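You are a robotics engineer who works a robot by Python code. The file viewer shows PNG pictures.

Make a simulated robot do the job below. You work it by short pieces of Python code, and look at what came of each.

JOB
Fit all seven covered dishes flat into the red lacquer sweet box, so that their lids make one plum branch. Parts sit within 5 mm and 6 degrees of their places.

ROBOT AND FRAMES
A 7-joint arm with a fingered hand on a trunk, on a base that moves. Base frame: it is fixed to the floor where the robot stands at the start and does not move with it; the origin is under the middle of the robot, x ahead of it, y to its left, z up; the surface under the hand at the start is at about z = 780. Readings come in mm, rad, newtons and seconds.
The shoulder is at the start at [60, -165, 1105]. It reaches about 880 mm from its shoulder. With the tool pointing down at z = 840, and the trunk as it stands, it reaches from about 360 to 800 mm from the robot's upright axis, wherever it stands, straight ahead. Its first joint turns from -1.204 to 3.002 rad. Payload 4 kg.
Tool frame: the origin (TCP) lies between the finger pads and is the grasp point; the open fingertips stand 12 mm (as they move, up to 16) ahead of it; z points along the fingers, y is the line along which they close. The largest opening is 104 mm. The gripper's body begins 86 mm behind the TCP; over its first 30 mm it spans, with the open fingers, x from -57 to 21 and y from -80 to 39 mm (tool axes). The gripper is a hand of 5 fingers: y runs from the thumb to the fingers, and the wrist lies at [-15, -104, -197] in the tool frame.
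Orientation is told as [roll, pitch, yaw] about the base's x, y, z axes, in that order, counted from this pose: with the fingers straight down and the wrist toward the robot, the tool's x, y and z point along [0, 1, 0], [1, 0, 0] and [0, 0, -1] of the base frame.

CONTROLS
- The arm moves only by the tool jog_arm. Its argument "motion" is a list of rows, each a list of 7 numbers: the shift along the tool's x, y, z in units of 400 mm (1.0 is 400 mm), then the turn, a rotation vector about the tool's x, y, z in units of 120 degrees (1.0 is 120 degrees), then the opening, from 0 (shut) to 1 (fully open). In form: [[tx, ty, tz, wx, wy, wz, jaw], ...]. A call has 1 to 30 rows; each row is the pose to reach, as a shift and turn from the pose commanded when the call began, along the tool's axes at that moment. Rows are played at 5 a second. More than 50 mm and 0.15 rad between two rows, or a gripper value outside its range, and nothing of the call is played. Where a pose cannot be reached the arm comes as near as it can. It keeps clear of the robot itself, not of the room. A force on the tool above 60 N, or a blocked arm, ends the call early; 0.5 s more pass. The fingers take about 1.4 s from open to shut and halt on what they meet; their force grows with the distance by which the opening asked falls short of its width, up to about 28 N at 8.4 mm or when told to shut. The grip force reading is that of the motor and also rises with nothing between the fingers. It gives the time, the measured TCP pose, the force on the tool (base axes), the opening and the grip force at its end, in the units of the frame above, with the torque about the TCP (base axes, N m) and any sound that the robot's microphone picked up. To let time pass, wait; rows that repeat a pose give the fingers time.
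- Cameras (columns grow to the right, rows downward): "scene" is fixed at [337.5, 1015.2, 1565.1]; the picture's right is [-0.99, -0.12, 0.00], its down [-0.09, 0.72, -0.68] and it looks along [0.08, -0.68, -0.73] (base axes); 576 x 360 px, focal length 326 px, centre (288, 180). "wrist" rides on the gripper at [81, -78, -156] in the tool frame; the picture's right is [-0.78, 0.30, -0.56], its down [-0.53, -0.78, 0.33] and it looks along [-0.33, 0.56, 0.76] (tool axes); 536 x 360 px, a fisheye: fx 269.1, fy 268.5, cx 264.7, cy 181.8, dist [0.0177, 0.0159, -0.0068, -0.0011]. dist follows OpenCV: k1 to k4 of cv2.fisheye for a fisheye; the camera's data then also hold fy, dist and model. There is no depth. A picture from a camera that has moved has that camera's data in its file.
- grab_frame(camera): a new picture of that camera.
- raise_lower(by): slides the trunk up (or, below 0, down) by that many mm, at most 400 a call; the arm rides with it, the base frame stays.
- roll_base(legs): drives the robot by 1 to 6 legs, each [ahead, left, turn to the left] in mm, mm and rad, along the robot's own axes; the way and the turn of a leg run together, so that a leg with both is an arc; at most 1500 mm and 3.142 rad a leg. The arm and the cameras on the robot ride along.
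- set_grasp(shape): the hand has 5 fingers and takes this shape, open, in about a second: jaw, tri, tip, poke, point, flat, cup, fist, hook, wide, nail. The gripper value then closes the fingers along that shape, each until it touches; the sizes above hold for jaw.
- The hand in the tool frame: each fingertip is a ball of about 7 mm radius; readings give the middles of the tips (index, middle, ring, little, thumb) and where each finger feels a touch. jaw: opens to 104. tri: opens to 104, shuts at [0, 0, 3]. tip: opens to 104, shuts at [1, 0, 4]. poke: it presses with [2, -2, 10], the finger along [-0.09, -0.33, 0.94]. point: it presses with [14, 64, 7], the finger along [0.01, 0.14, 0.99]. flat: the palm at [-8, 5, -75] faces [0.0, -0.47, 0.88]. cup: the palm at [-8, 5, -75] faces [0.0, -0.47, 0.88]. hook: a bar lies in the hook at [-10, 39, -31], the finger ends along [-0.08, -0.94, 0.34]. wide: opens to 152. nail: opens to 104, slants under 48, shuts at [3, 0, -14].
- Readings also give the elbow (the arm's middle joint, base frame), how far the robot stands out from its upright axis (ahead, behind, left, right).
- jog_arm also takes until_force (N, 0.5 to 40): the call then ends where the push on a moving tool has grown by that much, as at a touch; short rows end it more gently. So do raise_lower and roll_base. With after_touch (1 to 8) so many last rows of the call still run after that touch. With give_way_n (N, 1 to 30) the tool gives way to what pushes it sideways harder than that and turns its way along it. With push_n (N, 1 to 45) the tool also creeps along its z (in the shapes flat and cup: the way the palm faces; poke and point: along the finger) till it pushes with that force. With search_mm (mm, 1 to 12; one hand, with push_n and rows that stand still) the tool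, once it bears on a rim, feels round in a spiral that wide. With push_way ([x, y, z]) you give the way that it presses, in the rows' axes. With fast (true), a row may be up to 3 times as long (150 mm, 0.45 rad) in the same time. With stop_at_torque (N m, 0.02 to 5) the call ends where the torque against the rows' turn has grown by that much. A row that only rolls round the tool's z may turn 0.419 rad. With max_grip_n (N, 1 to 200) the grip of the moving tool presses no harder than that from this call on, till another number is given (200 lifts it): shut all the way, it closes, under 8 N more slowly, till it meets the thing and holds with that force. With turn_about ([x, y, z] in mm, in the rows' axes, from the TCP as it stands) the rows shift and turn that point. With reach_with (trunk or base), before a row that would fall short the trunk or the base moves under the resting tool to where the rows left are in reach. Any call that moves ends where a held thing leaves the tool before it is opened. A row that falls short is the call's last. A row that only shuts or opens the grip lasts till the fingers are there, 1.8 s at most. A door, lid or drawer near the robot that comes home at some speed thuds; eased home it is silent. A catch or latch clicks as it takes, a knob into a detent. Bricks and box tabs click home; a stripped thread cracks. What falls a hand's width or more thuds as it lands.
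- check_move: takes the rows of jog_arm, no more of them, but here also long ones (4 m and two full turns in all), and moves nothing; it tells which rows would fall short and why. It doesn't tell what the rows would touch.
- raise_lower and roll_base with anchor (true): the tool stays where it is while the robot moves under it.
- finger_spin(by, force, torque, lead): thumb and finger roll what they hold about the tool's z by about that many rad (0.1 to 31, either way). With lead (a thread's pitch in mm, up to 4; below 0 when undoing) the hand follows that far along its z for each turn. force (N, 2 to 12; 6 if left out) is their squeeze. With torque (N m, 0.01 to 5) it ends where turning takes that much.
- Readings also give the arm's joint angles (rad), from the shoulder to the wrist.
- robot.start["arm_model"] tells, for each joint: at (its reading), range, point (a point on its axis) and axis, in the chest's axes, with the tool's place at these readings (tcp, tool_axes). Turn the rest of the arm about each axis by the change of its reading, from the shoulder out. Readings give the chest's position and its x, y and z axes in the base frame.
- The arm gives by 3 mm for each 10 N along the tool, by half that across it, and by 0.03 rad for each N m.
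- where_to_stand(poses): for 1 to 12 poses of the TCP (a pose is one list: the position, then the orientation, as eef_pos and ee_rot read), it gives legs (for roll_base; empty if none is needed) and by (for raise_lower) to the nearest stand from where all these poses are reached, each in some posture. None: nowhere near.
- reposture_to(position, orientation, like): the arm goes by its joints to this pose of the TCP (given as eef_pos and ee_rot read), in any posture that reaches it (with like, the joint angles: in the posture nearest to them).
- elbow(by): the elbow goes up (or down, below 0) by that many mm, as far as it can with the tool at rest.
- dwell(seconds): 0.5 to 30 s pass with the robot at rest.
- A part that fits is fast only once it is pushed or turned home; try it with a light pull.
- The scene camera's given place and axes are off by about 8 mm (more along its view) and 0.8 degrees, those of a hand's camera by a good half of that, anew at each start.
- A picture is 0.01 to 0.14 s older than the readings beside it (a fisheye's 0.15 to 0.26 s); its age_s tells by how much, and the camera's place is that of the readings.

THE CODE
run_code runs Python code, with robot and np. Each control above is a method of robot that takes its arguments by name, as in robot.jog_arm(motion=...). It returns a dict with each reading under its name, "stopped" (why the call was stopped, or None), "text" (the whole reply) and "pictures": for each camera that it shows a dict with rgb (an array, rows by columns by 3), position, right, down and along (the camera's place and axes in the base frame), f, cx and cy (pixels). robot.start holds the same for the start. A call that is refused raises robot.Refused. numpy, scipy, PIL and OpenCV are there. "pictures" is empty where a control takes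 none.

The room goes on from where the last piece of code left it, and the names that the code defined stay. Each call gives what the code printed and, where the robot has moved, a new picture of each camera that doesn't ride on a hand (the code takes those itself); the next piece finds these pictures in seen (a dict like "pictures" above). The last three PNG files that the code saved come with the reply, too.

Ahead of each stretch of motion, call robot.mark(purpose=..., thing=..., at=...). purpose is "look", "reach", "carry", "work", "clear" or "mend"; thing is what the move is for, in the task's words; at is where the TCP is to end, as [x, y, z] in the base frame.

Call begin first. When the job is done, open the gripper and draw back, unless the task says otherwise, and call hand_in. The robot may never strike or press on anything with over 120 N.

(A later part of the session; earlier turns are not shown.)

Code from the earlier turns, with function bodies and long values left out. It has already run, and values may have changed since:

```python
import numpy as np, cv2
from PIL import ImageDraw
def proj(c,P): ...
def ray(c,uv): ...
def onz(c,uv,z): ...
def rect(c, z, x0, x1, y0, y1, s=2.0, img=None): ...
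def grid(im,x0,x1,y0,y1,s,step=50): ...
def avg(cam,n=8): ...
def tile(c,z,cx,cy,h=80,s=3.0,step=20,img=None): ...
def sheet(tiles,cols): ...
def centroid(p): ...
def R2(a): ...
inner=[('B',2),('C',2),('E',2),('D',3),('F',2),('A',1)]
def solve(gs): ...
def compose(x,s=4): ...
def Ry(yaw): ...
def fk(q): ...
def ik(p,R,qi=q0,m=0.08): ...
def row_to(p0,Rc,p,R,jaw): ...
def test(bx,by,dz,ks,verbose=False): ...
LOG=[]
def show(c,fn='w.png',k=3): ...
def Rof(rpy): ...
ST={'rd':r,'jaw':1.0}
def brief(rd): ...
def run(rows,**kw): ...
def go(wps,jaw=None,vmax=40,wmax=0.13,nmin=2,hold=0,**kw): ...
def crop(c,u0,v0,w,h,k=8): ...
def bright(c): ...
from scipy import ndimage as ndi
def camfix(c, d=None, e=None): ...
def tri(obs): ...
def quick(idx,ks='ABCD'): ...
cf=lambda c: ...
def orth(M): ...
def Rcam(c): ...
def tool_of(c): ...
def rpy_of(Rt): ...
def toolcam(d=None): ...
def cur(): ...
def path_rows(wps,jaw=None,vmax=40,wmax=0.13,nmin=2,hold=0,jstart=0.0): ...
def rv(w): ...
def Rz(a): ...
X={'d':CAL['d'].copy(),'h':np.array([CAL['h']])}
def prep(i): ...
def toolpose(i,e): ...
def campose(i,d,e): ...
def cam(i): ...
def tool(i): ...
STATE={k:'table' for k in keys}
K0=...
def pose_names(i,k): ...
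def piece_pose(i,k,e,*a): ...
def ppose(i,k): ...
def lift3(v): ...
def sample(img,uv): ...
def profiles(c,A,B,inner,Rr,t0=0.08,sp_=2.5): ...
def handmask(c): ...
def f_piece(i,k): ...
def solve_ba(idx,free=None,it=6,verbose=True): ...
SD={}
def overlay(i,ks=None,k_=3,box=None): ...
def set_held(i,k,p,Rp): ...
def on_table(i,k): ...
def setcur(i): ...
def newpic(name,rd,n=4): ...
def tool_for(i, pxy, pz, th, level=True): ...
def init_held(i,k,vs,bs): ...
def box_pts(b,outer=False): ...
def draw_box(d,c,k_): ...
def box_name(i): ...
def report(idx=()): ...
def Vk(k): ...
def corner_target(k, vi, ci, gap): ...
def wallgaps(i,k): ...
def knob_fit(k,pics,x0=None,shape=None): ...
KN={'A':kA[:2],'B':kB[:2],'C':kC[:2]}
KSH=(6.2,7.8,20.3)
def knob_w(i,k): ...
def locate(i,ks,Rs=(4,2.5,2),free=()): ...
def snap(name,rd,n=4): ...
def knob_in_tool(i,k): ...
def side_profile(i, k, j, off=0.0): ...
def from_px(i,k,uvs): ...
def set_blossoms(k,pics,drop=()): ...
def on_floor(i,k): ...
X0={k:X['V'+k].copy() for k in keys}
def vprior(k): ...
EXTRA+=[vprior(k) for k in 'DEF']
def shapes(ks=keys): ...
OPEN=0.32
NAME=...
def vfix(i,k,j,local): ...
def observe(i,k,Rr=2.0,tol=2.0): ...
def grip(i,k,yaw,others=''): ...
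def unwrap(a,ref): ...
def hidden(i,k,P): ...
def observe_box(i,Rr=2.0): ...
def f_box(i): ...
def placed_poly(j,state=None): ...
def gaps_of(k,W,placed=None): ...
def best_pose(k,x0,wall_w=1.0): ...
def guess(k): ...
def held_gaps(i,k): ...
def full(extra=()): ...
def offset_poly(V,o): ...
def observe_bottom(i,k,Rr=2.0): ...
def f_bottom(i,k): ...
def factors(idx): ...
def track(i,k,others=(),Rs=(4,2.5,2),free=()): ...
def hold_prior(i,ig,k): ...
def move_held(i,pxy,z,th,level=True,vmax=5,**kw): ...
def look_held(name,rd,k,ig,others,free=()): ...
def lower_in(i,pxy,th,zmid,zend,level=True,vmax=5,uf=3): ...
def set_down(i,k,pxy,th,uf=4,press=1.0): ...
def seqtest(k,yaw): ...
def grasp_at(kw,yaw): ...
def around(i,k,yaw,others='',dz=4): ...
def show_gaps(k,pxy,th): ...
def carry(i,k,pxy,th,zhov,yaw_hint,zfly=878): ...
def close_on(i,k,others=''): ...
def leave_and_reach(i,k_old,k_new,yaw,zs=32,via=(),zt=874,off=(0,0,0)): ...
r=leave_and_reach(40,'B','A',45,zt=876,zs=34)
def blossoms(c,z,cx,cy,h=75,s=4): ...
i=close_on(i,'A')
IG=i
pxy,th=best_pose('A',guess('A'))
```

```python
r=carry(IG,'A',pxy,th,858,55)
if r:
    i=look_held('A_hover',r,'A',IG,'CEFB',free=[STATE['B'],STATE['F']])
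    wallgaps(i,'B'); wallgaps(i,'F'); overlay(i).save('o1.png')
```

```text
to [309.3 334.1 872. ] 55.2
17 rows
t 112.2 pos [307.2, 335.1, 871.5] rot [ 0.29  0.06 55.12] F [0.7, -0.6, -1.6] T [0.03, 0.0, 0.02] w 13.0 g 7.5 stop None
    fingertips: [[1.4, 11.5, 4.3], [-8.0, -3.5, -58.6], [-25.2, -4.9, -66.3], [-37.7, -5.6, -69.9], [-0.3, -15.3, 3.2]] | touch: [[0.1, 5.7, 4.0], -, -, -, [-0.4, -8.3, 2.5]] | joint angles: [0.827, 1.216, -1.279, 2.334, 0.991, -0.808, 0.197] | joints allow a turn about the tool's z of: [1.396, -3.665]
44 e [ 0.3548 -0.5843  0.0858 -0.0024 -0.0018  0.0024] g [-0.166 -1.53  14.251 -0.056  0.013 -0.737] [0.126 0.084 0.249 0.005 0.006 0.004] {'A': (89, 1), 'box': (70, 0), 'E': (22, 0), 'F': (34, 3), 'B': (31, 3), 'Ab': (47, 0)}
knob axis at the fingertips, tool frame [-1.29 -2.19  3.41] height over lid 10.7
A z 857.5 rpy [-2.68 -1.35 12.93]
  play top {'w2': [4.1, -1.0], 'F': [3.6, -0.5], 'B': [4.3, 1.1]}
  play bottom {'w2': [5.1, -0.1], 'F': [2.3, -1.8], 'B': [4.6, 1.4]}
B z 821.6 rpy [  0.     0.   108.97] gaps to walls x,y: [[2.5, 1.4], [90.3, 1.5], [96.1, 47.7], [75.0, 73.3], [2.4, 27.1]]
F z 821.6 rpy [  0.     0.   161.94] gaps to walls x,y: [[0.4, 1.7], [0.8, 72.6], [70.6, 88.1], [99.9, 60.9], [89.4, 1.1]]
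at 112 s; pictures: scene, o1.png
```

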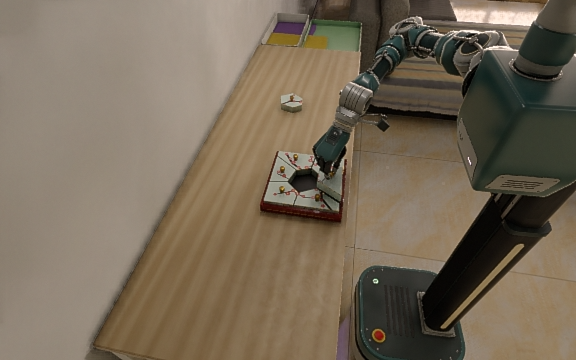

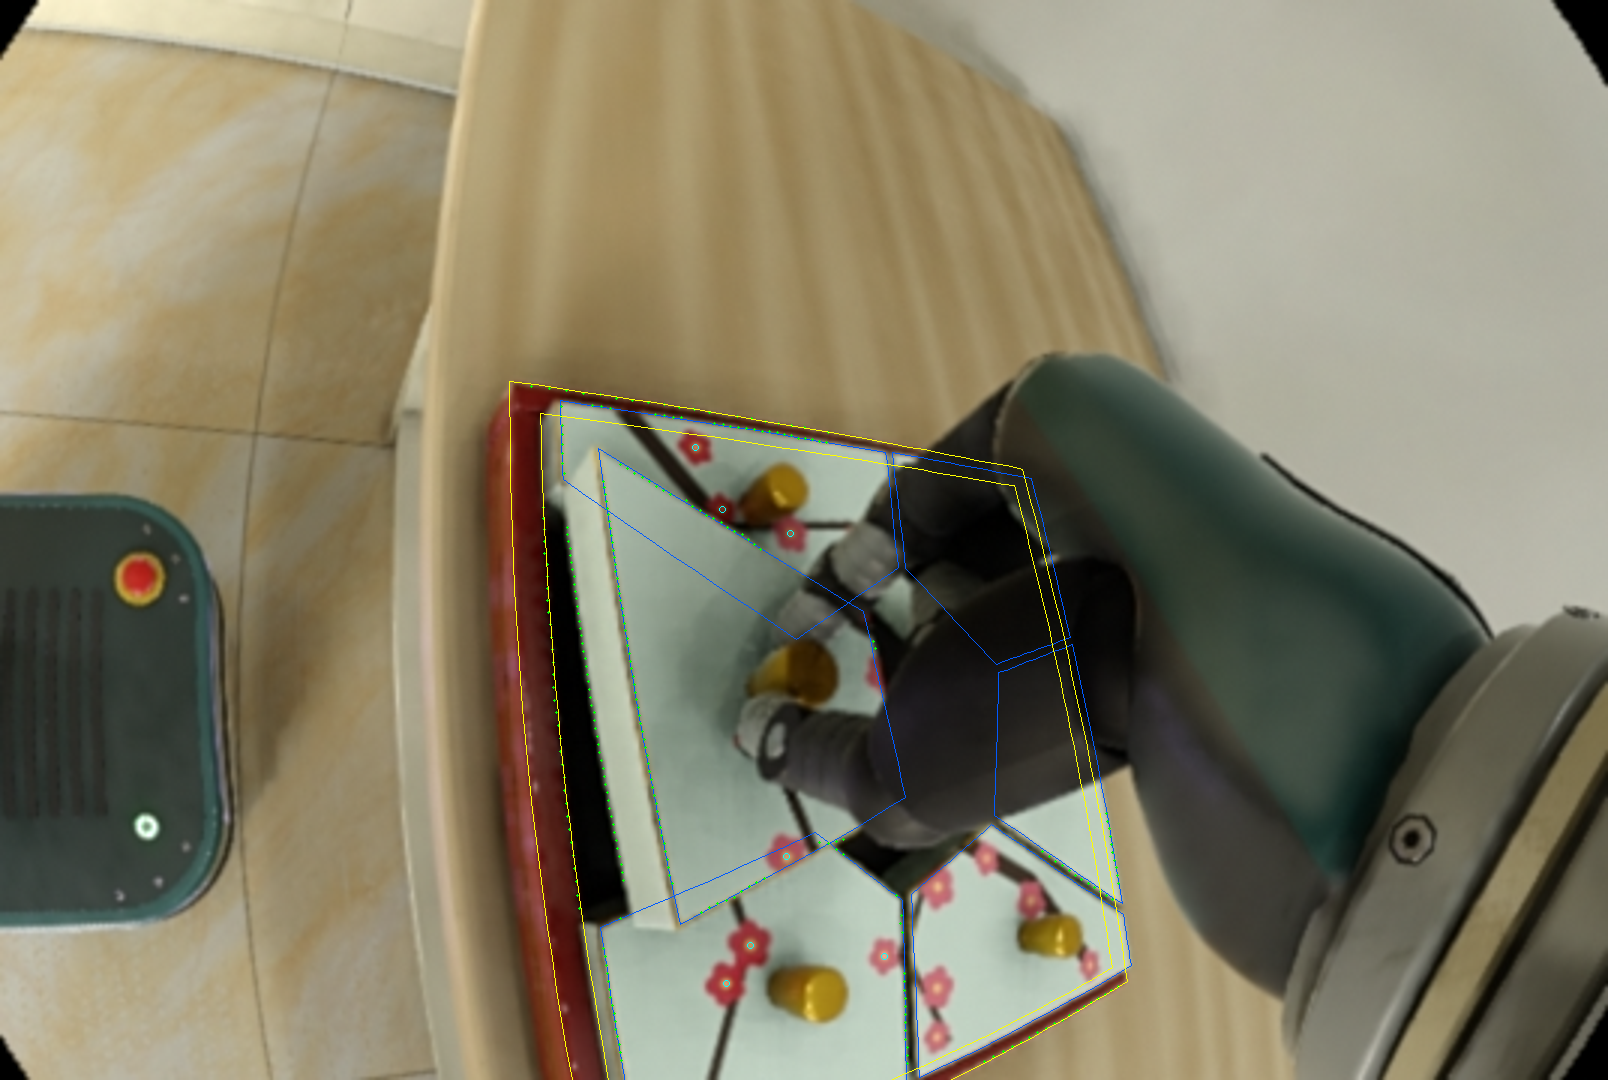

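```python
observe(44,'D',2,2); full([44]); hb=X['hb'][0]
for k in 'BCDEF': wallgaps(44,k)
pxy,th=best_pose('A',guess('A'))
r=move_held(44,pxy,hb+29.5,th,hold=2)
i=look_held('A_low',r,'A',IG,'DEFB'); overlay(i,box=(150,110,390,360),k_=5).save('o1.png')
```

```text
cost 2034.1 it 3
d [-3.7777  7.9142  4.9533  0.0055  0.012  -0.006 ] [0.4122 0.3204 0.6107 0.0006 0.0005 0.0007] h [809.3] [0.7]
box [380.026 311.682  -0.06  110.144 110.496 810.517   9.777] [0.215 0.206 0.001 0.117 0.11  0.796 0.16 ]
44 [ 0.4821 -0.3199 -0.0138 -0.0031 -0.0013  0.0026] {'A': (89, 1), 'box': (70, 0), 'E': (22, 0), 'F': (34, 3), 'B': (31, 3), 'Ab': (47, 0), 'D': (44, 6)} [-0.052 -1.677 14.004 -0.057  0.014 -0.737]
hb [821.6] rho [0.76]
B z 821.6 rpy [  0.     0.   108.98] gaps to walls x,y: [[2.6, 1.3], [90.3, 1.4], [96.1, 47.6], [75.1, 73.2], [2.5, 27.0]]
C z 821.6 rpy [  0.    0.  -41.4] gaps to walls x,y: [[0.9, 0.9], [1.1, 75.4], [54.2, 84.9], [92.5, 47.9], [87.0, 1.1]]
D z 821.6 rpy [  0.     0.   -19.61] gaps to walls x,y: [[1.6, 24.3], [1.5, 1.4], [95.0, 2.0], [103.7, 62.2], [73.4, 77.7]]
E z 821.6 rpy [ 0.    0.   15.12] gaps to walls x,y: [[1.0, 79.0], [1.3, 28.5], [71.4, 80.9], [53.8, 88.2]]
F z 821.6 rpy [  0.     0.   162.01] gaps to walls x,y: [[0.6, 1.8], [0.9, 72.8], [70.7, 88.5], [99.7, 61.6], [89.9, 1.4]]
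A best [307.7 332.9] 10.29 {'w2': [1.8, 1.7], 'F': [2.1, 1.5], 'B': [1.5, 1.8]}
step [ 0.5 -0.6 -6.5] [ 2.98 -0.89 -2.62]
t 113.4 pos [307.7, 333.9, 867.7] rot [ 3.44 -0.92 52.54] F [-0.2, -0.1, -0.1] T [-0.08, -0.03, -0.01] w 13.1 g 7.5 stop None
    mean force: [0.17, 0.01, -1.25] | fingertips: [[1.4, 11.5, 4.3], [-8.4, -2.8, -59.0], [-25.0, -3.5, -65.2], [-37.7, -5.6, -69.9], [0.5, -15.2, 2.4]] | touch: [[1.6, 7.4, 3.8], -, -, -, [-0.1, -9.4, 2.3]] | joint angles: [0.806, 1.23, -1.278, 2.311, 1.018, -0.759, 0.218] | joints allow a turn about the tool's z of: [2.269, -3.665]
45 e [ 0.489  -0.0466 -0.1124  0.0006  0.0006 -0.0016] g [ 0.169 -1.637 14.146 -0.046  0.01  -0.756] [0.122 0.08  0.235 0.005 0.006 0.004] {'A': (91, 1), 'box': (75, 0), 'D': (47, 6), 'E': (12, 0), 'F': (29, 3), 'B': (32, 3), 'Ab': (47, 0)}
knob axis at the fingertips, tool frame [-1.06 -2.36  3.43] height over lid 10.6
A z 851.5 rpy [0.86 0.26 9.12]
  play top {'w2': [-0.1, 2.1], 'F': [2.6, 3.4], 'B': [0.0, 2.0]}
  play bottom {'w2': [-0.3, 1.9], 'F': [3.0, 3.8], 'B': [-0.2, 1.8]}
at 113 s; pictures: scene, o1.png
```

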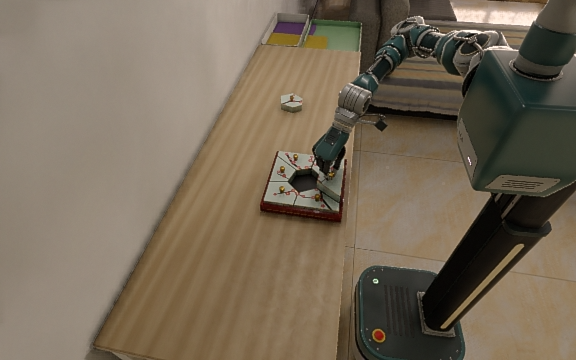

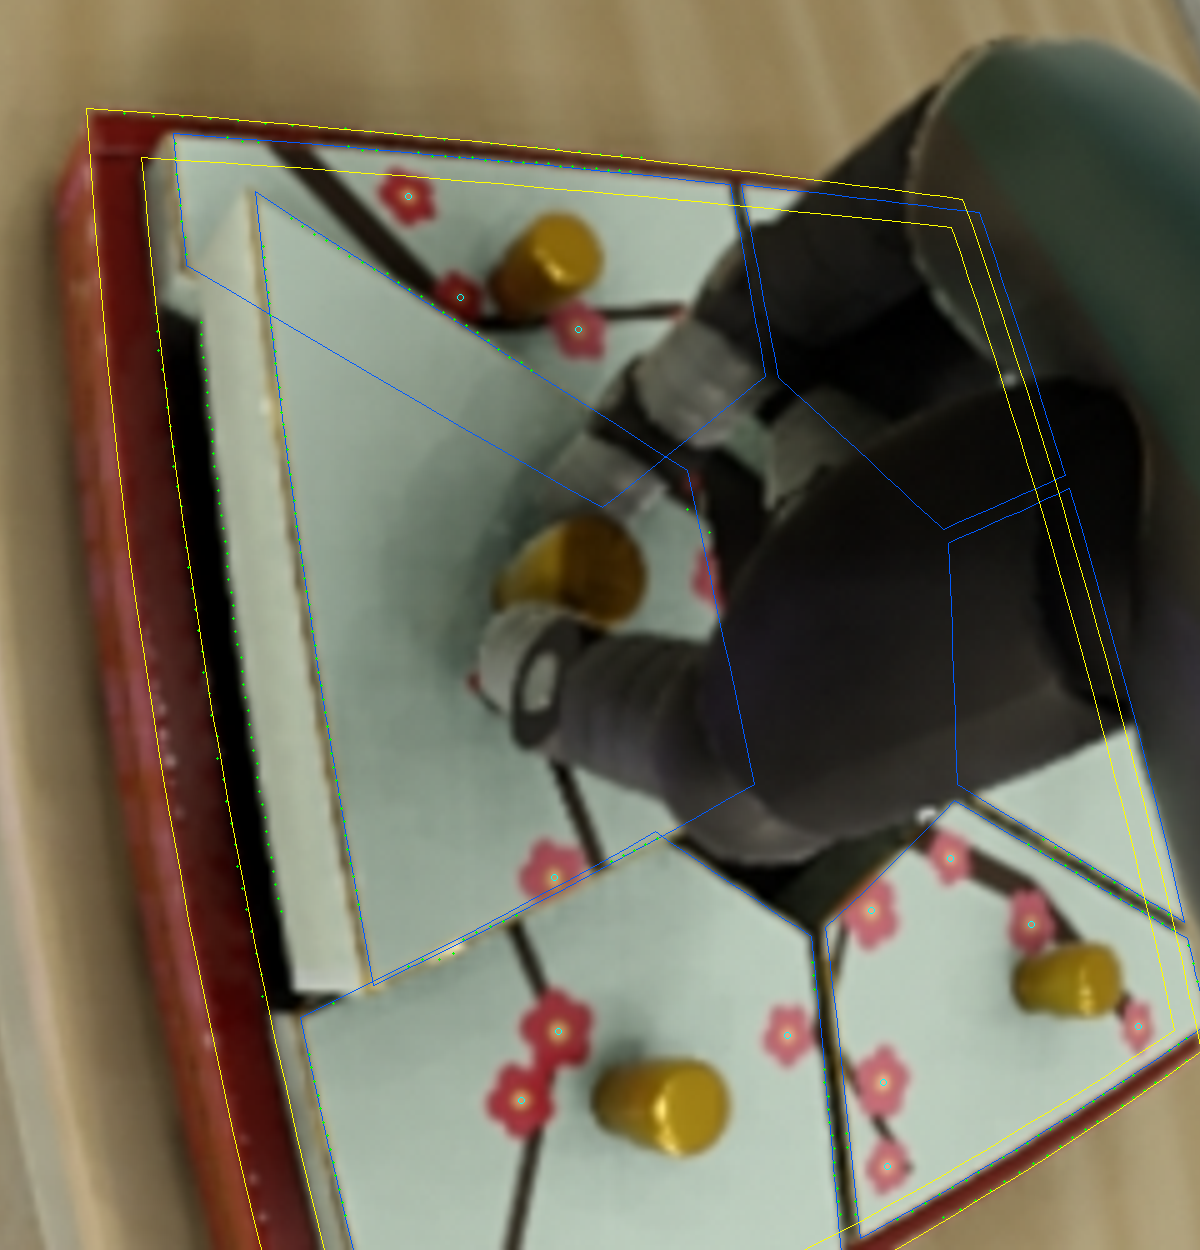

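```python
r=lower_in(45,pxy,th,hb+28,hb+5,level=True,uf=2.5)
i=look_held('A_in2',r,'A',IG,'DEFB'); overlay(i,box=(150,100,390,360),k_=5).save('o1.png')
```

```text
step [ 0.7 -0.7 -1.9] [-0.8   0.4   1.19]
t 115.4 pos [307.1, 332.3, 840.7] rot [ 2.46 -0.63 53.51] F [0.0, -0.4, -1.5] T [-0.03, 0.0, -0.01] w 13.1 g 7.4 stop None
    fingertips: [[1.4, 11.5, 4.3], [-8.4, -2.8, -59.0], [-25.0, -3.5, -65.2], [-37.7, -5.6, -69.9], [0.5, -15.2, 2.4]] | touch: [[1.2, 7.6, 3.6], -, -, -, [-0.6, -9.0, 2.7]] | joint angles: [0.759, 1.203, -1.302, 2.265, 0.953, -0.724, 0.197] | joints allow a turn about the tool's z of: [1.571, -3.665]
46 e [ 1.5233  0.8631  0.6301  0.0003  0.0001 -0.0012] g [-0.642 -1.774 14.593 -0.069 -0.01  -0.756] [0.218 0.116 0.31  0.006 0.01  0.005] {'A': (90, 1), 'box': (24, 0), 'D': (34, 6), 'F': (51, 3), 'B': (41, 4)}
knob axis at the fingertips, tool frame [-1.58 -2.72  3.38] height over lid 11.1
A z 825.6 rpy [-0.28 -1.92 10.13]
  play top {'w2': [2.4, 2.6], 'F': [1.1, 0.7], 'B': [1.6, 2.2]}
  play bottom {'w2': [3.3, 3.5], 'F': [1.0, 0.6], 'B': [1.1, 1.6]}
at 115 s; pictures: scene, o1.png
```

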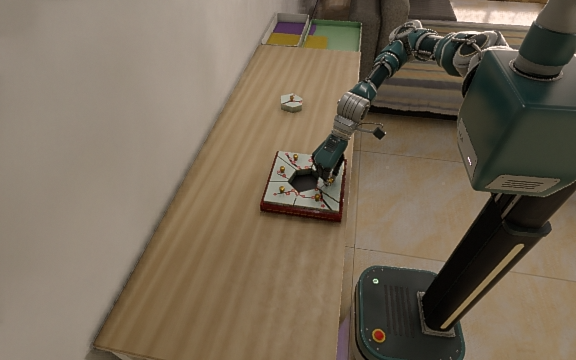

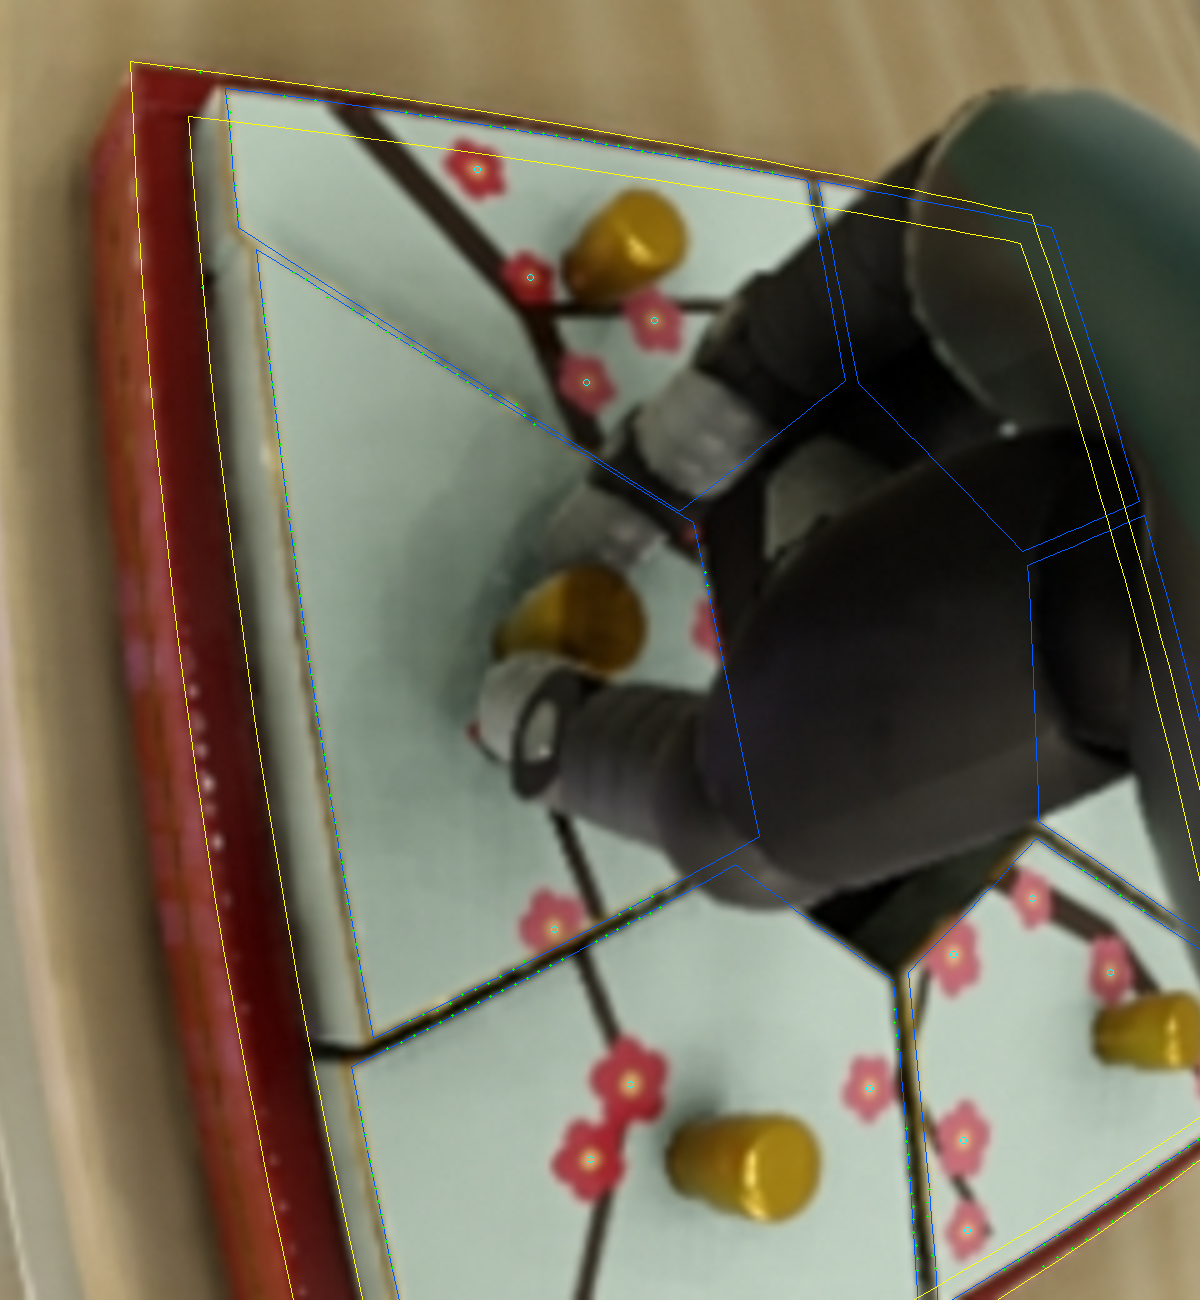

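```python
pxy,th=best_pose('A',guess('A'),0.12)
r=set_down(46,'A',pxy,th,press=0.6)
i=look_held('A_down',r,'A',IG,'DEFB'); overlay(i,box=(150,100,390,360),k_=5).save('o1.png')
```

```text
A best [306.4 333.2] 10.26 {'w2': [0.4, 0.4], 'F': [2.6, 2.0], 'B': [2.0, 2.4]}
step [-1.53  1.15  0.  ] 0.13 -4.0
t 116.7 pos [306.0, 333.1, 837.3] rot [ 2.46 -0.63 53.51] F [-0.5, 0.4, 1.3] T [-0.03, 0.03, 0.03] w 13.1 g 7.9 stop None
    fingertips: [[1.4, 11.5, 4.3], [-8.4, -2.8, -59.0], [-25.0, -3.5, -65.2], [-37.7, -5.6, -69.9], [0.5, -15.2, 2.4]] | touch: [[1.6, 6.1, 3.8], -, -, -, [-0.5, -9.0, 2.3]] | joint angles: [0.75, 1.199, -1.306, 2.262, 0.939, -0.717, 0.199] | joints allow a turn about the tool's z of: [1.571, -3.665]
47 e [-0.1417 -0.2409 -0.3919  0.0014  0.0004 -0.0008] g [ 0.056 -2.073 13.502 -0.039 -0.014 -0.748] [0.212 0.108 0.282 0.006 0.01  0.005] {'A': (94, 1), 'box': (23, 0), 'D': (26, 6), 'F': (48, 3), 'B': (65, 4)}
knob axis at the fingertips, tool frame [-1.27 -3.03  3.44] height over lid 10.0
A z 822.2 rpy [ 1.12 -0.9  10.53]
  play top {'w2': [0.2, -0.4], 'F': [2.5, 1.5], 'B': [3.0, 2.9]}
  play bottom {'w2': [0.4, -0.1], 'F': [3.0, 2.1], 'B': [2.3, 2.2]}
at 117 s; pictures: scene, o1.png
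```

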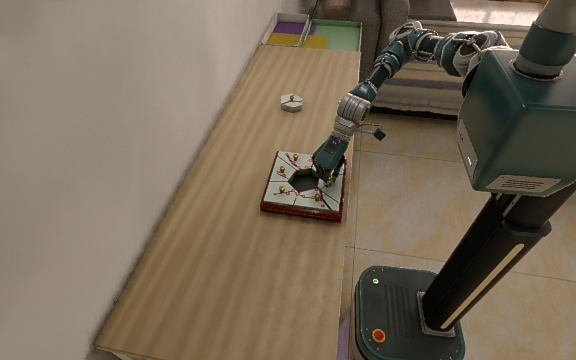

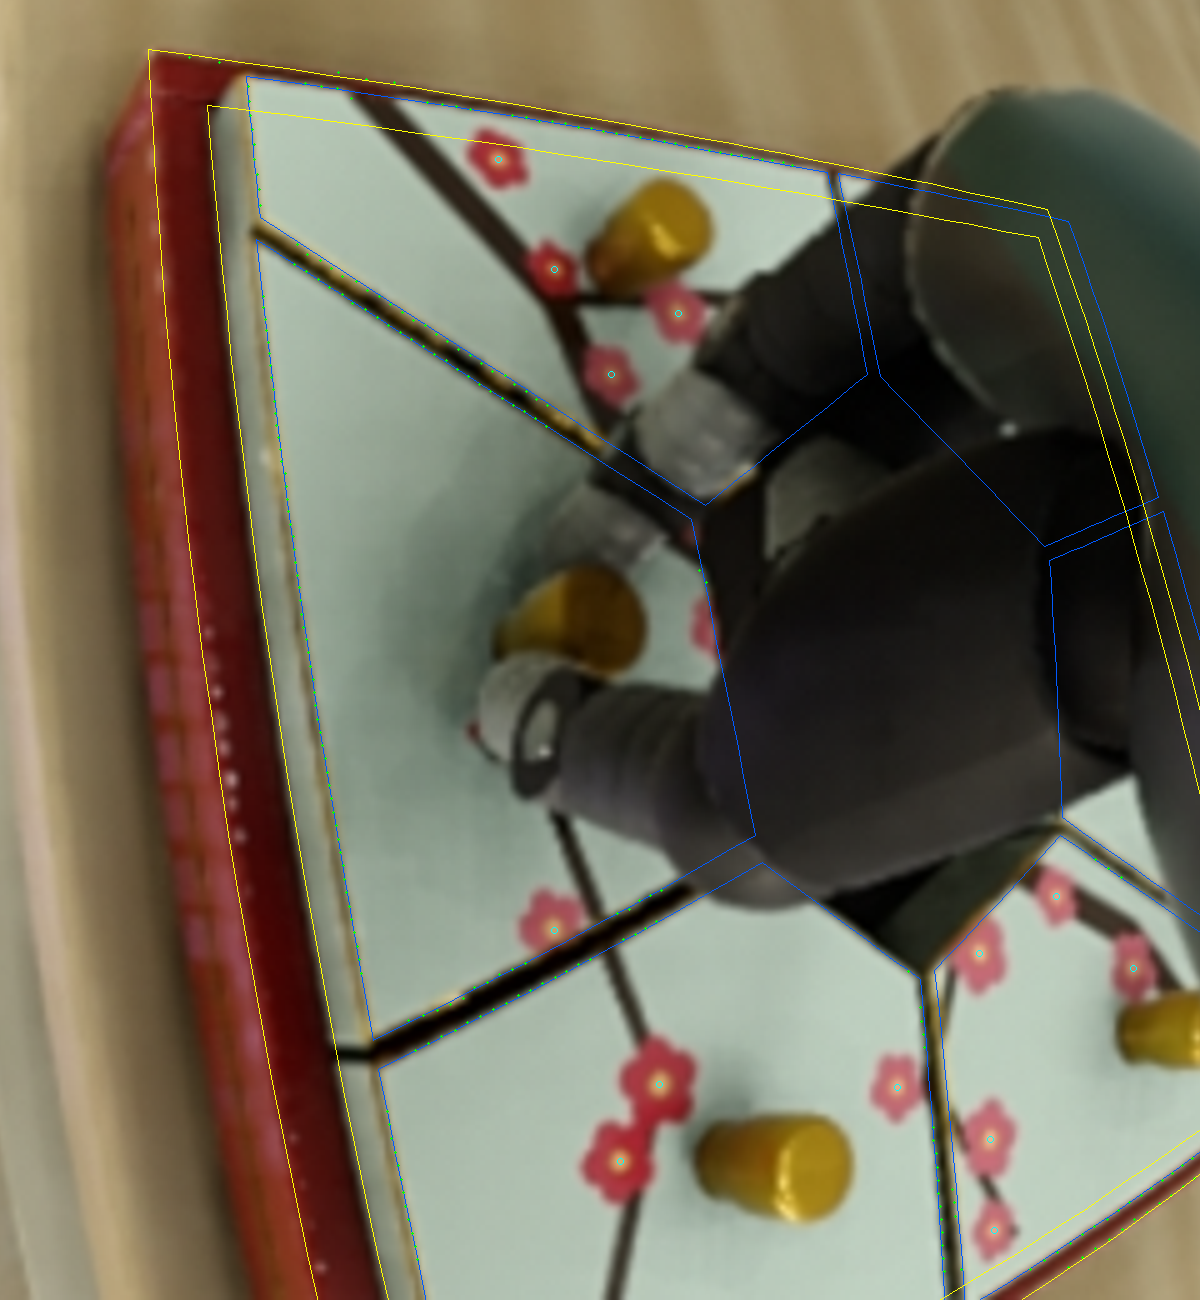

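```python
X0['G']=X['VG'].copy(); EXTRA.append((lambda V:(V-X0['G'])/4.0,['VG'],False))
for Rr in(5,3,2):
    for j in(0,16,17,18,27,28,29): observe(j,'G',Rr,3)
    solve_ba([0,16,17,18,27,28,29],free=['VG'],verbose=False)
shapes('G'); print(SD['VG'].round(1))
KN['G']=knob_fit('G',[27,28,29],(0,0),KSH)[:2]; d=centroid(Vk('G'))[0]-KN['G']; print(d,np.degrees(np.arctan2(d[1],d[0])))
sheet([overlay(27,'G',7,(255,55,345,155)),overlay(29,'G',7,(270,40,360,140))],2).save('o1.png')
setcur(47); p0,Rc=cur()
for y in(-70,-50,-30,-10): seqtest('G',y)
```

```text
G [ 2.1 -1.8] 6728 [51.7 54.4 61.8 39.8 46.8 53.2] knob None
[0.5 0.8 0.5 0.5 1.4 0.8 3.2 2.5 3.6 2.3 1.  0.5]
G knob [ 3.75  5.03  6.2   7.8  20.3 ] [16, 15, 16] 0.9
[-1.61939098 -6.875324  ] -103.25368787573892
G -70 36 every row is in reach 
   [ 0.87  1.15 -1.14  1.23  0.71 -1.17  1.51] [ 0.85  1.1  -1.34  2.13  0.75 -0.82  0.57]
G -50 56 every row is in reach 
   [ 0.85  1.24 -1.17  1.28  0.8  -0.9   1.21] [ 0.87  1.1  -1.31  2.03  1.17 -0.74 -0.07]
G -30 76 every row is in reach 
   [ 0.84  1.29 -1.19  1.25  1.04 -0.66  0.75] [ 0.88  1.05 -1.26  1.9   1.55 -0.85 -0.66]
G -10 96 every row is in reach 
   [ 0.82  1.29 -1.17  1.14  1.54 -0.55 -0.02] [ 0.91  0.97 -1.23  1.77  1.74 -1.07 -1.09]
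at 117 s; pictures: scene, o1.png
```

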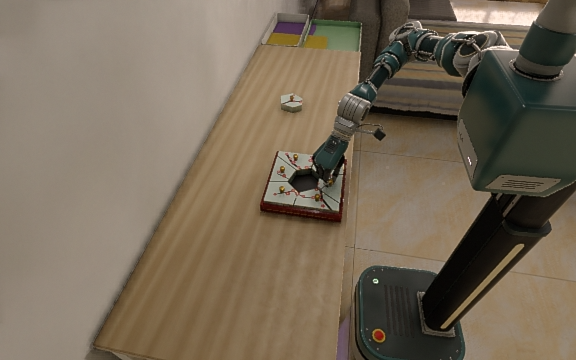

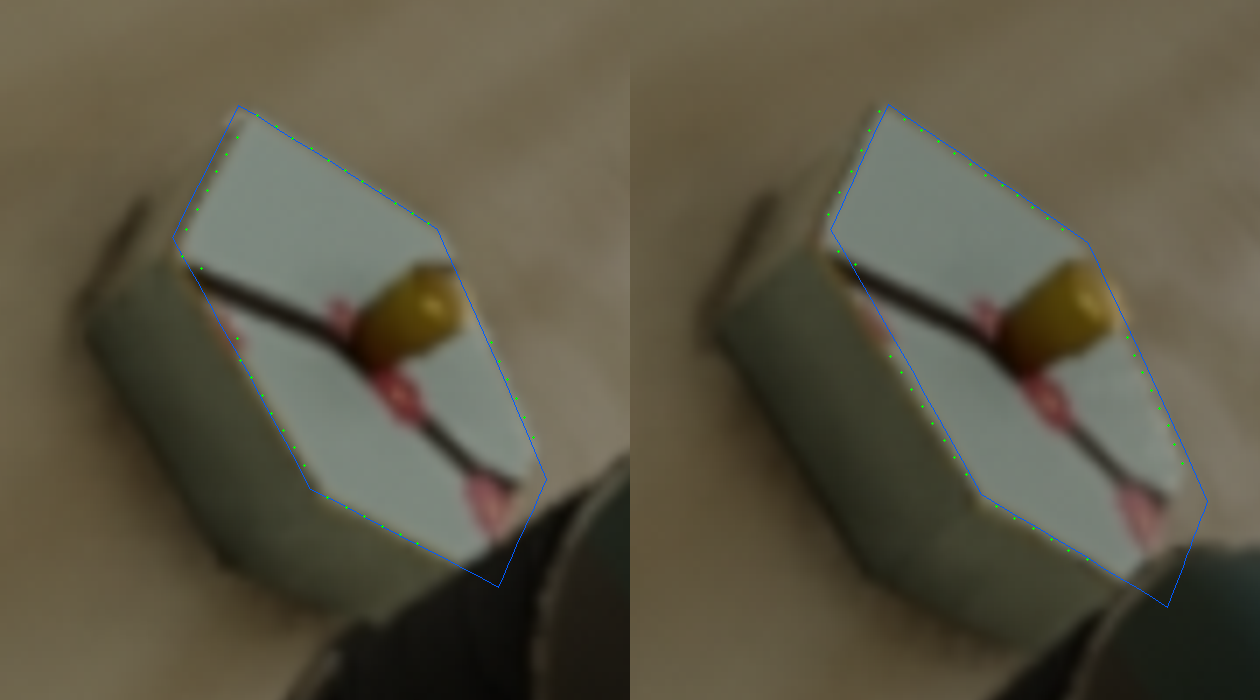

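```python
for j in(0,16,17,18,27,28,29): LOG[j]['obs'].pop('G',None)
r=leave_and_reach(47,'A','G',-65,zt=878,zs=42)
if r:
    i=newpic('G_in',r); overlay(i).save('o1.png'); print(LOG[i]['position'],tool(i)[0])
```

```text
t 118.2 pos [306.1, 334.1, 836.6] rot [ 2.46 -0.63 53.51] F [0.1, 0.0, -0.2] T [-0.01, -0.02, -0.01] w 26.9 g 0.1 stop None
    mean force: [-0.24, 0.04, 0.46] | fingertips: [[-0.5, 20.2, 3.9], [-8.8, -4.0, -47.9], [-24.8, -6.9, -57.4], [-36.4, -7.8, -63.0], [1.4, -21.5, 2.8]] | joint angles: [0.749, 1.199, -1.306, 2.26, 0.937, -0.717, 0.201] | joints allow a turn about the tool's z of: [1.571, -3.665]
t 122.6 pos [480.1, -120.1, 867.0] rot [  0.06   0.06 -64.46] F [-0.1, 0.9, -0.5] T [0.01, -0.01, 0.01] w 33.0 g 0.1 stop None
    fingertips: [[0.3, 23.1, 3.9], [-9.0, -4.5, -47.7], [-25.0, -7.0, -54.9], [-36.5, -8.6, -62.2], [0.0, -24.2, 2.8]] | joint angles: [0.906, 1.234, -1.087, 1.358, 0.745, -1.201, 1.398] | joints allow a turn about the tool's z of: [1.396, -1.92]
[ 519.6  -14.6 1023.4] [ 480.12185253 -120.03333812  867.73903159]
at 123 s; pictures: scene, o1.png
```

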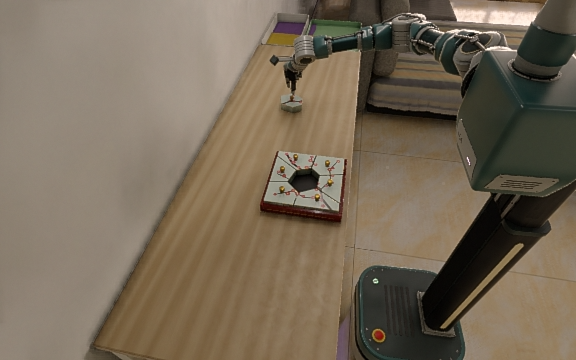

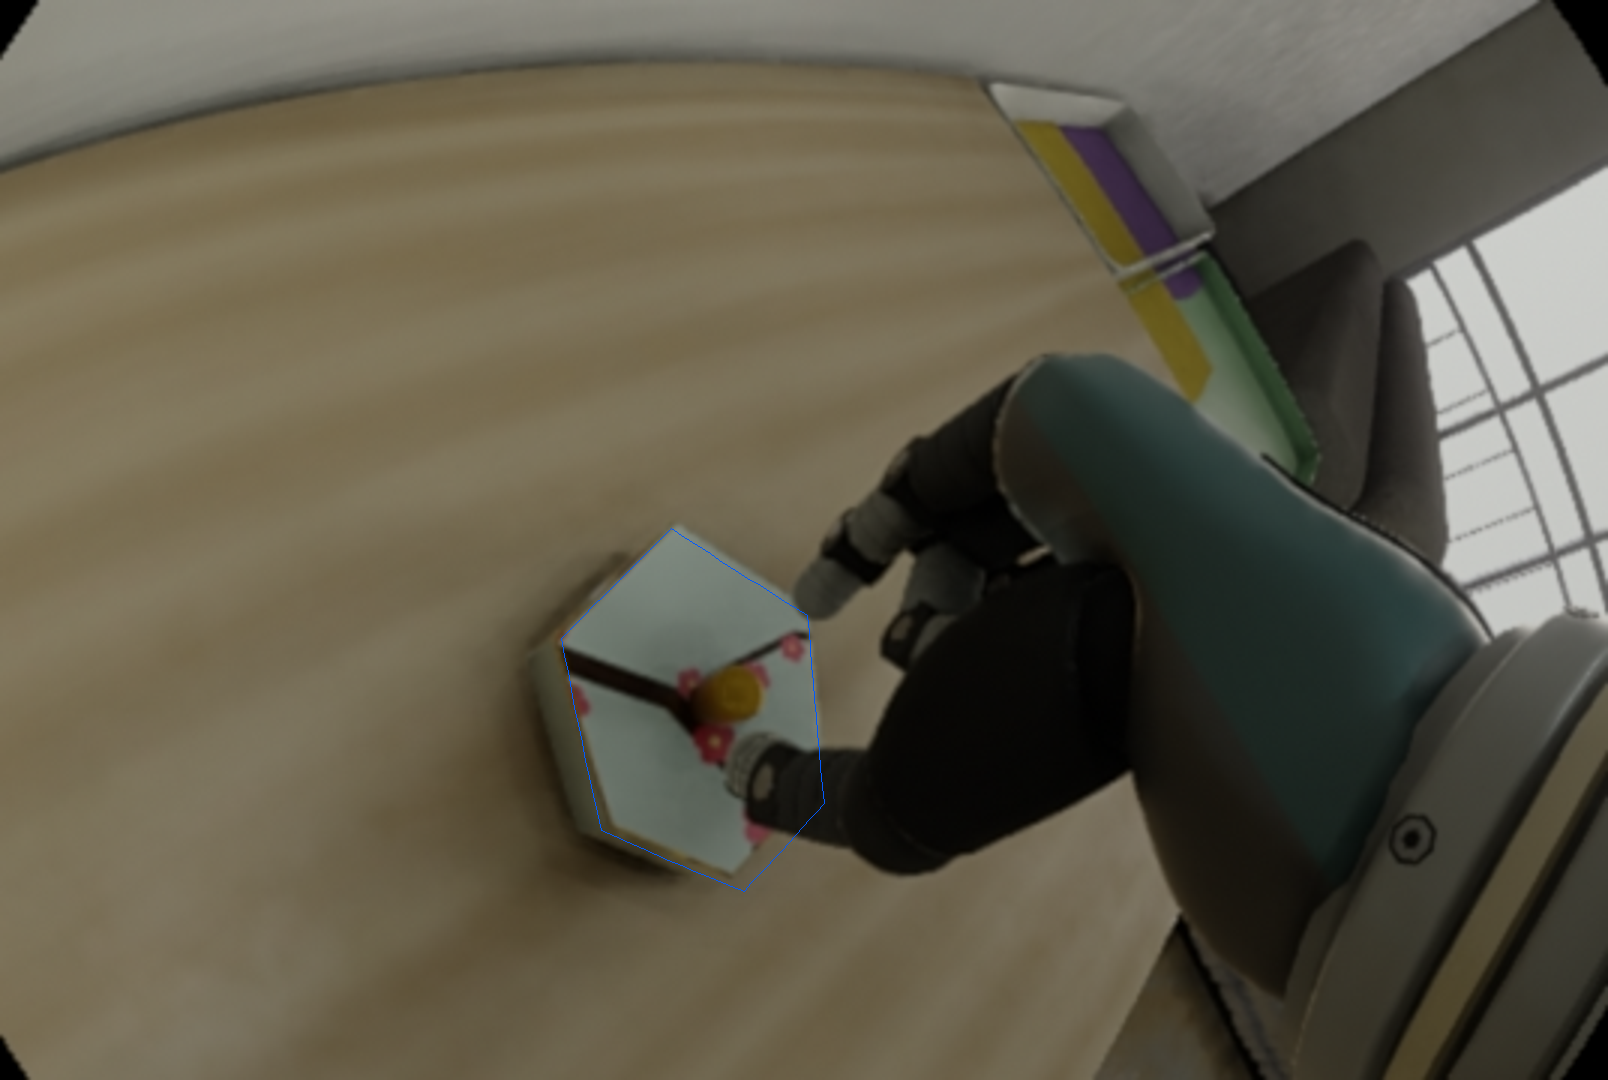

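```python
from_px(48,'G',np.array([(563,640),(678,525),(812,620),(822,782),(731,873),(610,822)])/3-.5); X0['G']=X['VG'].copy()
set_blossoms('G',[48])
def hole_dirs():
    out=[]
    for k,e in inner:
        Q=placed_poly(k); d=Q[e]-Q[(e+1)%len(Q)]; out.append(np.arctan2(d[1],d[0]))
    return np.array(out)
HD=hole_dirs()
def f_par(V):
    V=V.reshape(-1,2); d=np.roll(V,-1,0)-V; a=np.arctan2(d[:,1],d[:,0]); r_=(HD-a-np.radians(106)+np.pi)%(2*np.pi)-np.pi
    return (r_-np.median(r_))/np.radians(0.8)
EXTRA.append((f_par,['VG'],False))
for Rr in(3,2,2):
    observe(48,'G',Rr,3); solve_ba([48],free=['VG','BG'],verbose=False)
for Rr in(4,2.5):
    for j in(0,27,28,29): observe(j,'G',Rr,2)
    full([27,48])
shapes('G'); print(SD['VG'].round(1),(f_par(X['VG'])*0.8).round(1))
KN['G']=knob_fit('G',[48],KN['G'],KSH)[:2]
pxy,th=best_pose('G',guess('G'))
overlay(48,'G',9,(170,165,290,305)).save('o1.png')
```

```text
G [[10.5, -2.3], [-1.1, -40.0], [-35.5, 9.0]]
cost 2311.9 it 3
d [-3.7492  7.9508  4.986   0.0056  0.0119 -0.0063] [0.4062 0.3114 0.5966 0.0005 0.0005 0.0006] h [809.2] [0.7]
box [380.043 311.618  -0.06  110.196 110.541 810.472   9.773] [0.198 0.192 0.001 0.111 0.104 0.786 0.157]
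27 [-0.7202  1.8946  0.7465  0.0011  0.0001  0.0041] {'F': (109, 3), 'G': (41, 1)} []
48 [-0.6404  1.0219 -0.2324  0.0002  0.0004  0.0003] {'G': (69, 3)} []
hb [821.5] rho [0.86]
cost 2309.3 it 3
d [-3.7397  7.9794  4.9691  0.0057  0.0118 -0.0064] [0.4062 0.3113 0.5966 0.0005 0.0005 0.0006] h [809.1] [0.7]
box [380.054 311.588  -0.059 110.207 110.551 810.461   9.774] [0.198 0.192 0.001 0.111 0.104 0.786 0.157]
27 [-0.6308  1.8387  0.7494  0.0011  0.0001  0.0045] {'F': (109, 3), 'G': (40, 2)} []
48 [-0.8201  1.364   0.1966  0.0002  0.0004  0.0003] {'G': (69, 3)} []
hb [821.4] rho [0.87]
G [ 4.2 -3.3] 6479 [56.1 53.5 54.6 46.4 38.4 52.3] knob [3.75261076 5.0294947 ]
[0.4 0.7 0.5 0.6 0.6 0.6 0.6 0.7 0.5 0.6 0.6 0.5] [-0.4  0.   0.1 -0.  -0.4  1.7]
G knob [ 4.14  4.08  6.2   7.8  20.3 ] [12] 0.81
G best [383.2 312.7] 105.82 {'B': [1.6, 1.3], 'C': [2.6, 2.5], 'E': [1.4, 1.2], 'D': [1.8, 1.7], 'F': [2.1, 1.9], 'A': [1.2, 2.7]}
at 123 s; pictures: o1.png
```

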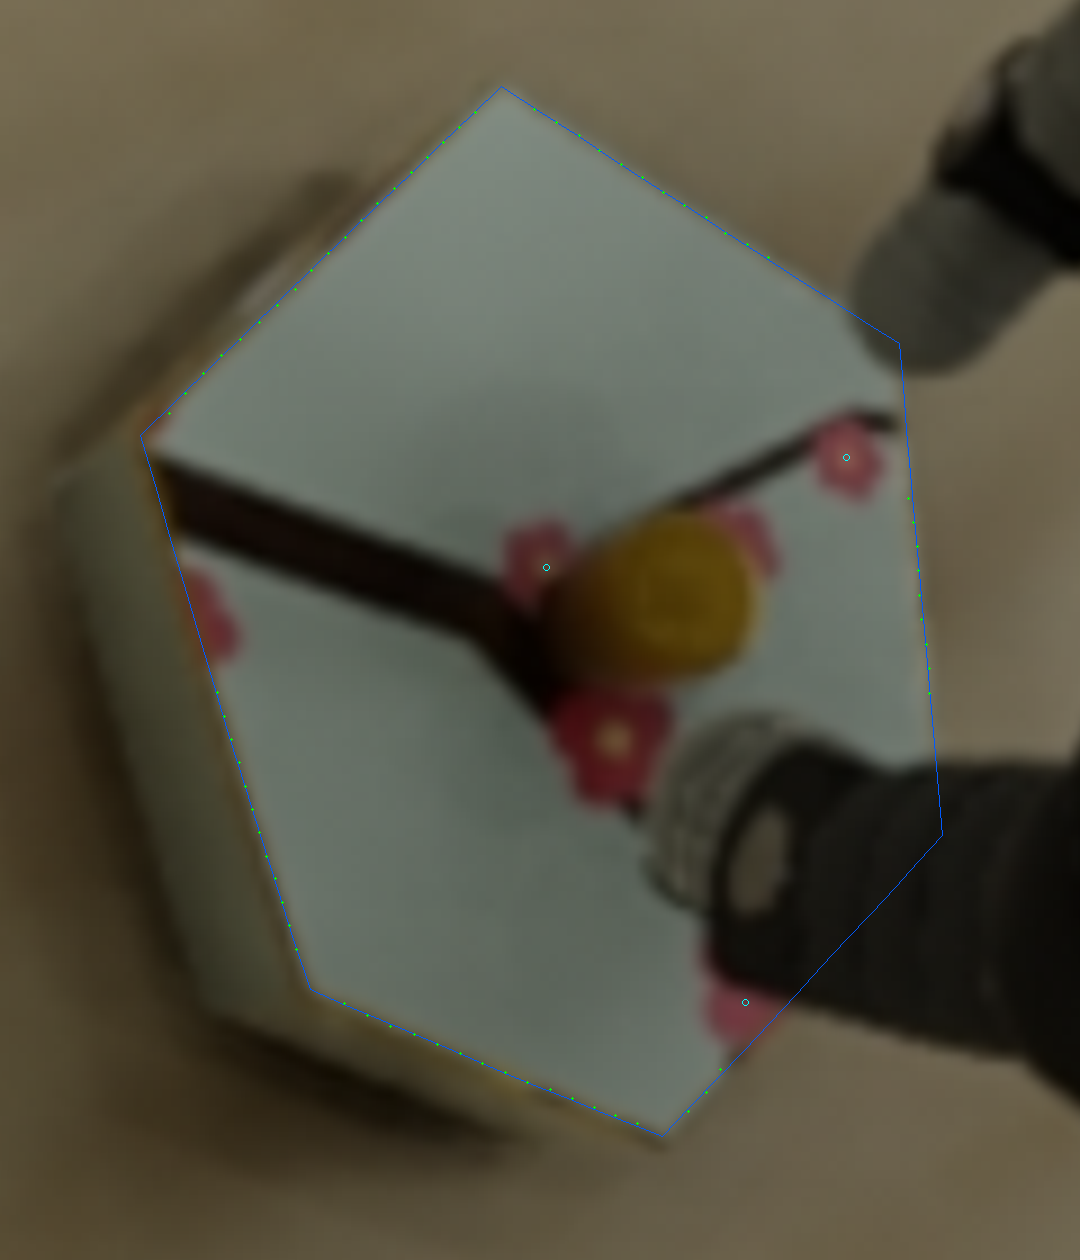

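```python
c=cam(48); h=X['h'][0]; cp=lambda u,v:np.array([170+u/9-.5,165+v/9-.5])
X['BG']=np.r_[onz(c,cp(615,738),h)[:2]-K0['G'],onz(c,cp(846,457),h)[:2]-K0['G']]
for j in(0,27,28,29,48): observe(j,'G',2,2)
solve_ba([0,27,28,29,48],free=['VG','BG','e48'])
print(onz(c,cp(685,598),h+20)[:2]-K0['G'],KN['G'])
def around(i,k,yaw,others='',dz=4):
    kw=knob_w(i,k); pg=grasp_at(kw,yaw)+[0,0,dz]; setcur(i); print('to',pg.round(1),'from',cur()[0].round(1))
    rd=run(path_rows([(pg,yaw)],vmax=10,nmin=4,hold=2))
    j=newpic(k+'_around',rd); locate(j,k+others); knob_in_tool(j,k); return j
i=around(48,'G',-65,dz=4.5)
KN['G']=knob_fit('G',[48,i],KN['G'],KSH)[:2]; knob_in_tool(i,'G')
I=overlay(i,'G',9,(170,145,310,305)); d=ImageDraw.Draw(I); an=np.linspace(0,6.29,40); kw=knob_w(i,'G')
for r_,z_ in((6.2,0),(7.8,18.5)):
    uv=(proj(cam(i),kw+np.c_[r_*np.cos(an),r_*np.sin(an),0*an+z_])+.5-[170,145])*9; d.line([tuple(u) for u in uv],fill=(0,255,255))
I.save('o1.png')
```

```text
cost 53.9 it 3
[2.24948624 0.21882314] [4.1391181  4.07982324]
to [ 478.5 -122.5  829.1] from [ 479.4 -118.4  868. ]
t 124.6 pos [477.2, -125.0, 829.6] rot [  0.06   0.   -64.8 ] F [0.0, 0.5, 0.0] T [-0.02, 0.02, 0.01] w 33.0 g 0.0 stop None
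    mean force: [-0.43, -0.18, -0.06] | fingertips: [[0.3, 23.1, 3.9], [-9.0, -4.5, -47.7], [-25.0, -7.0, -54.9], [-36.5, -8.6, -62.2], [0.0, -24.2, 2.8]] | joint angles: [0.848, 1.196, -1.1, 1.288, 0.716, -1.124, 1.433] | joints allow a turn about the tool's z of: [1.222, -0.873]
49 e [-0.2958 -0.189   0.3548 -0.0001 -0.0001  0.0004] {'G': (70, 1)} tool [ 477.4 -126.1  828.4] [  0.02  -0.07 -64.99] []
knob axis at the fingertips, tool frame [ 2.87 -4.35  3.5 ] height over lid 15.8
G knob [ 3.2  -1.51  6.2   7.8  20.3 ] [19, 20] 0.8
knob axis at the fingertips, tool frame [-0.34  0.33  3.5 ] height over lid 15.8
at 125 s; pictures: scene, o1.png
```

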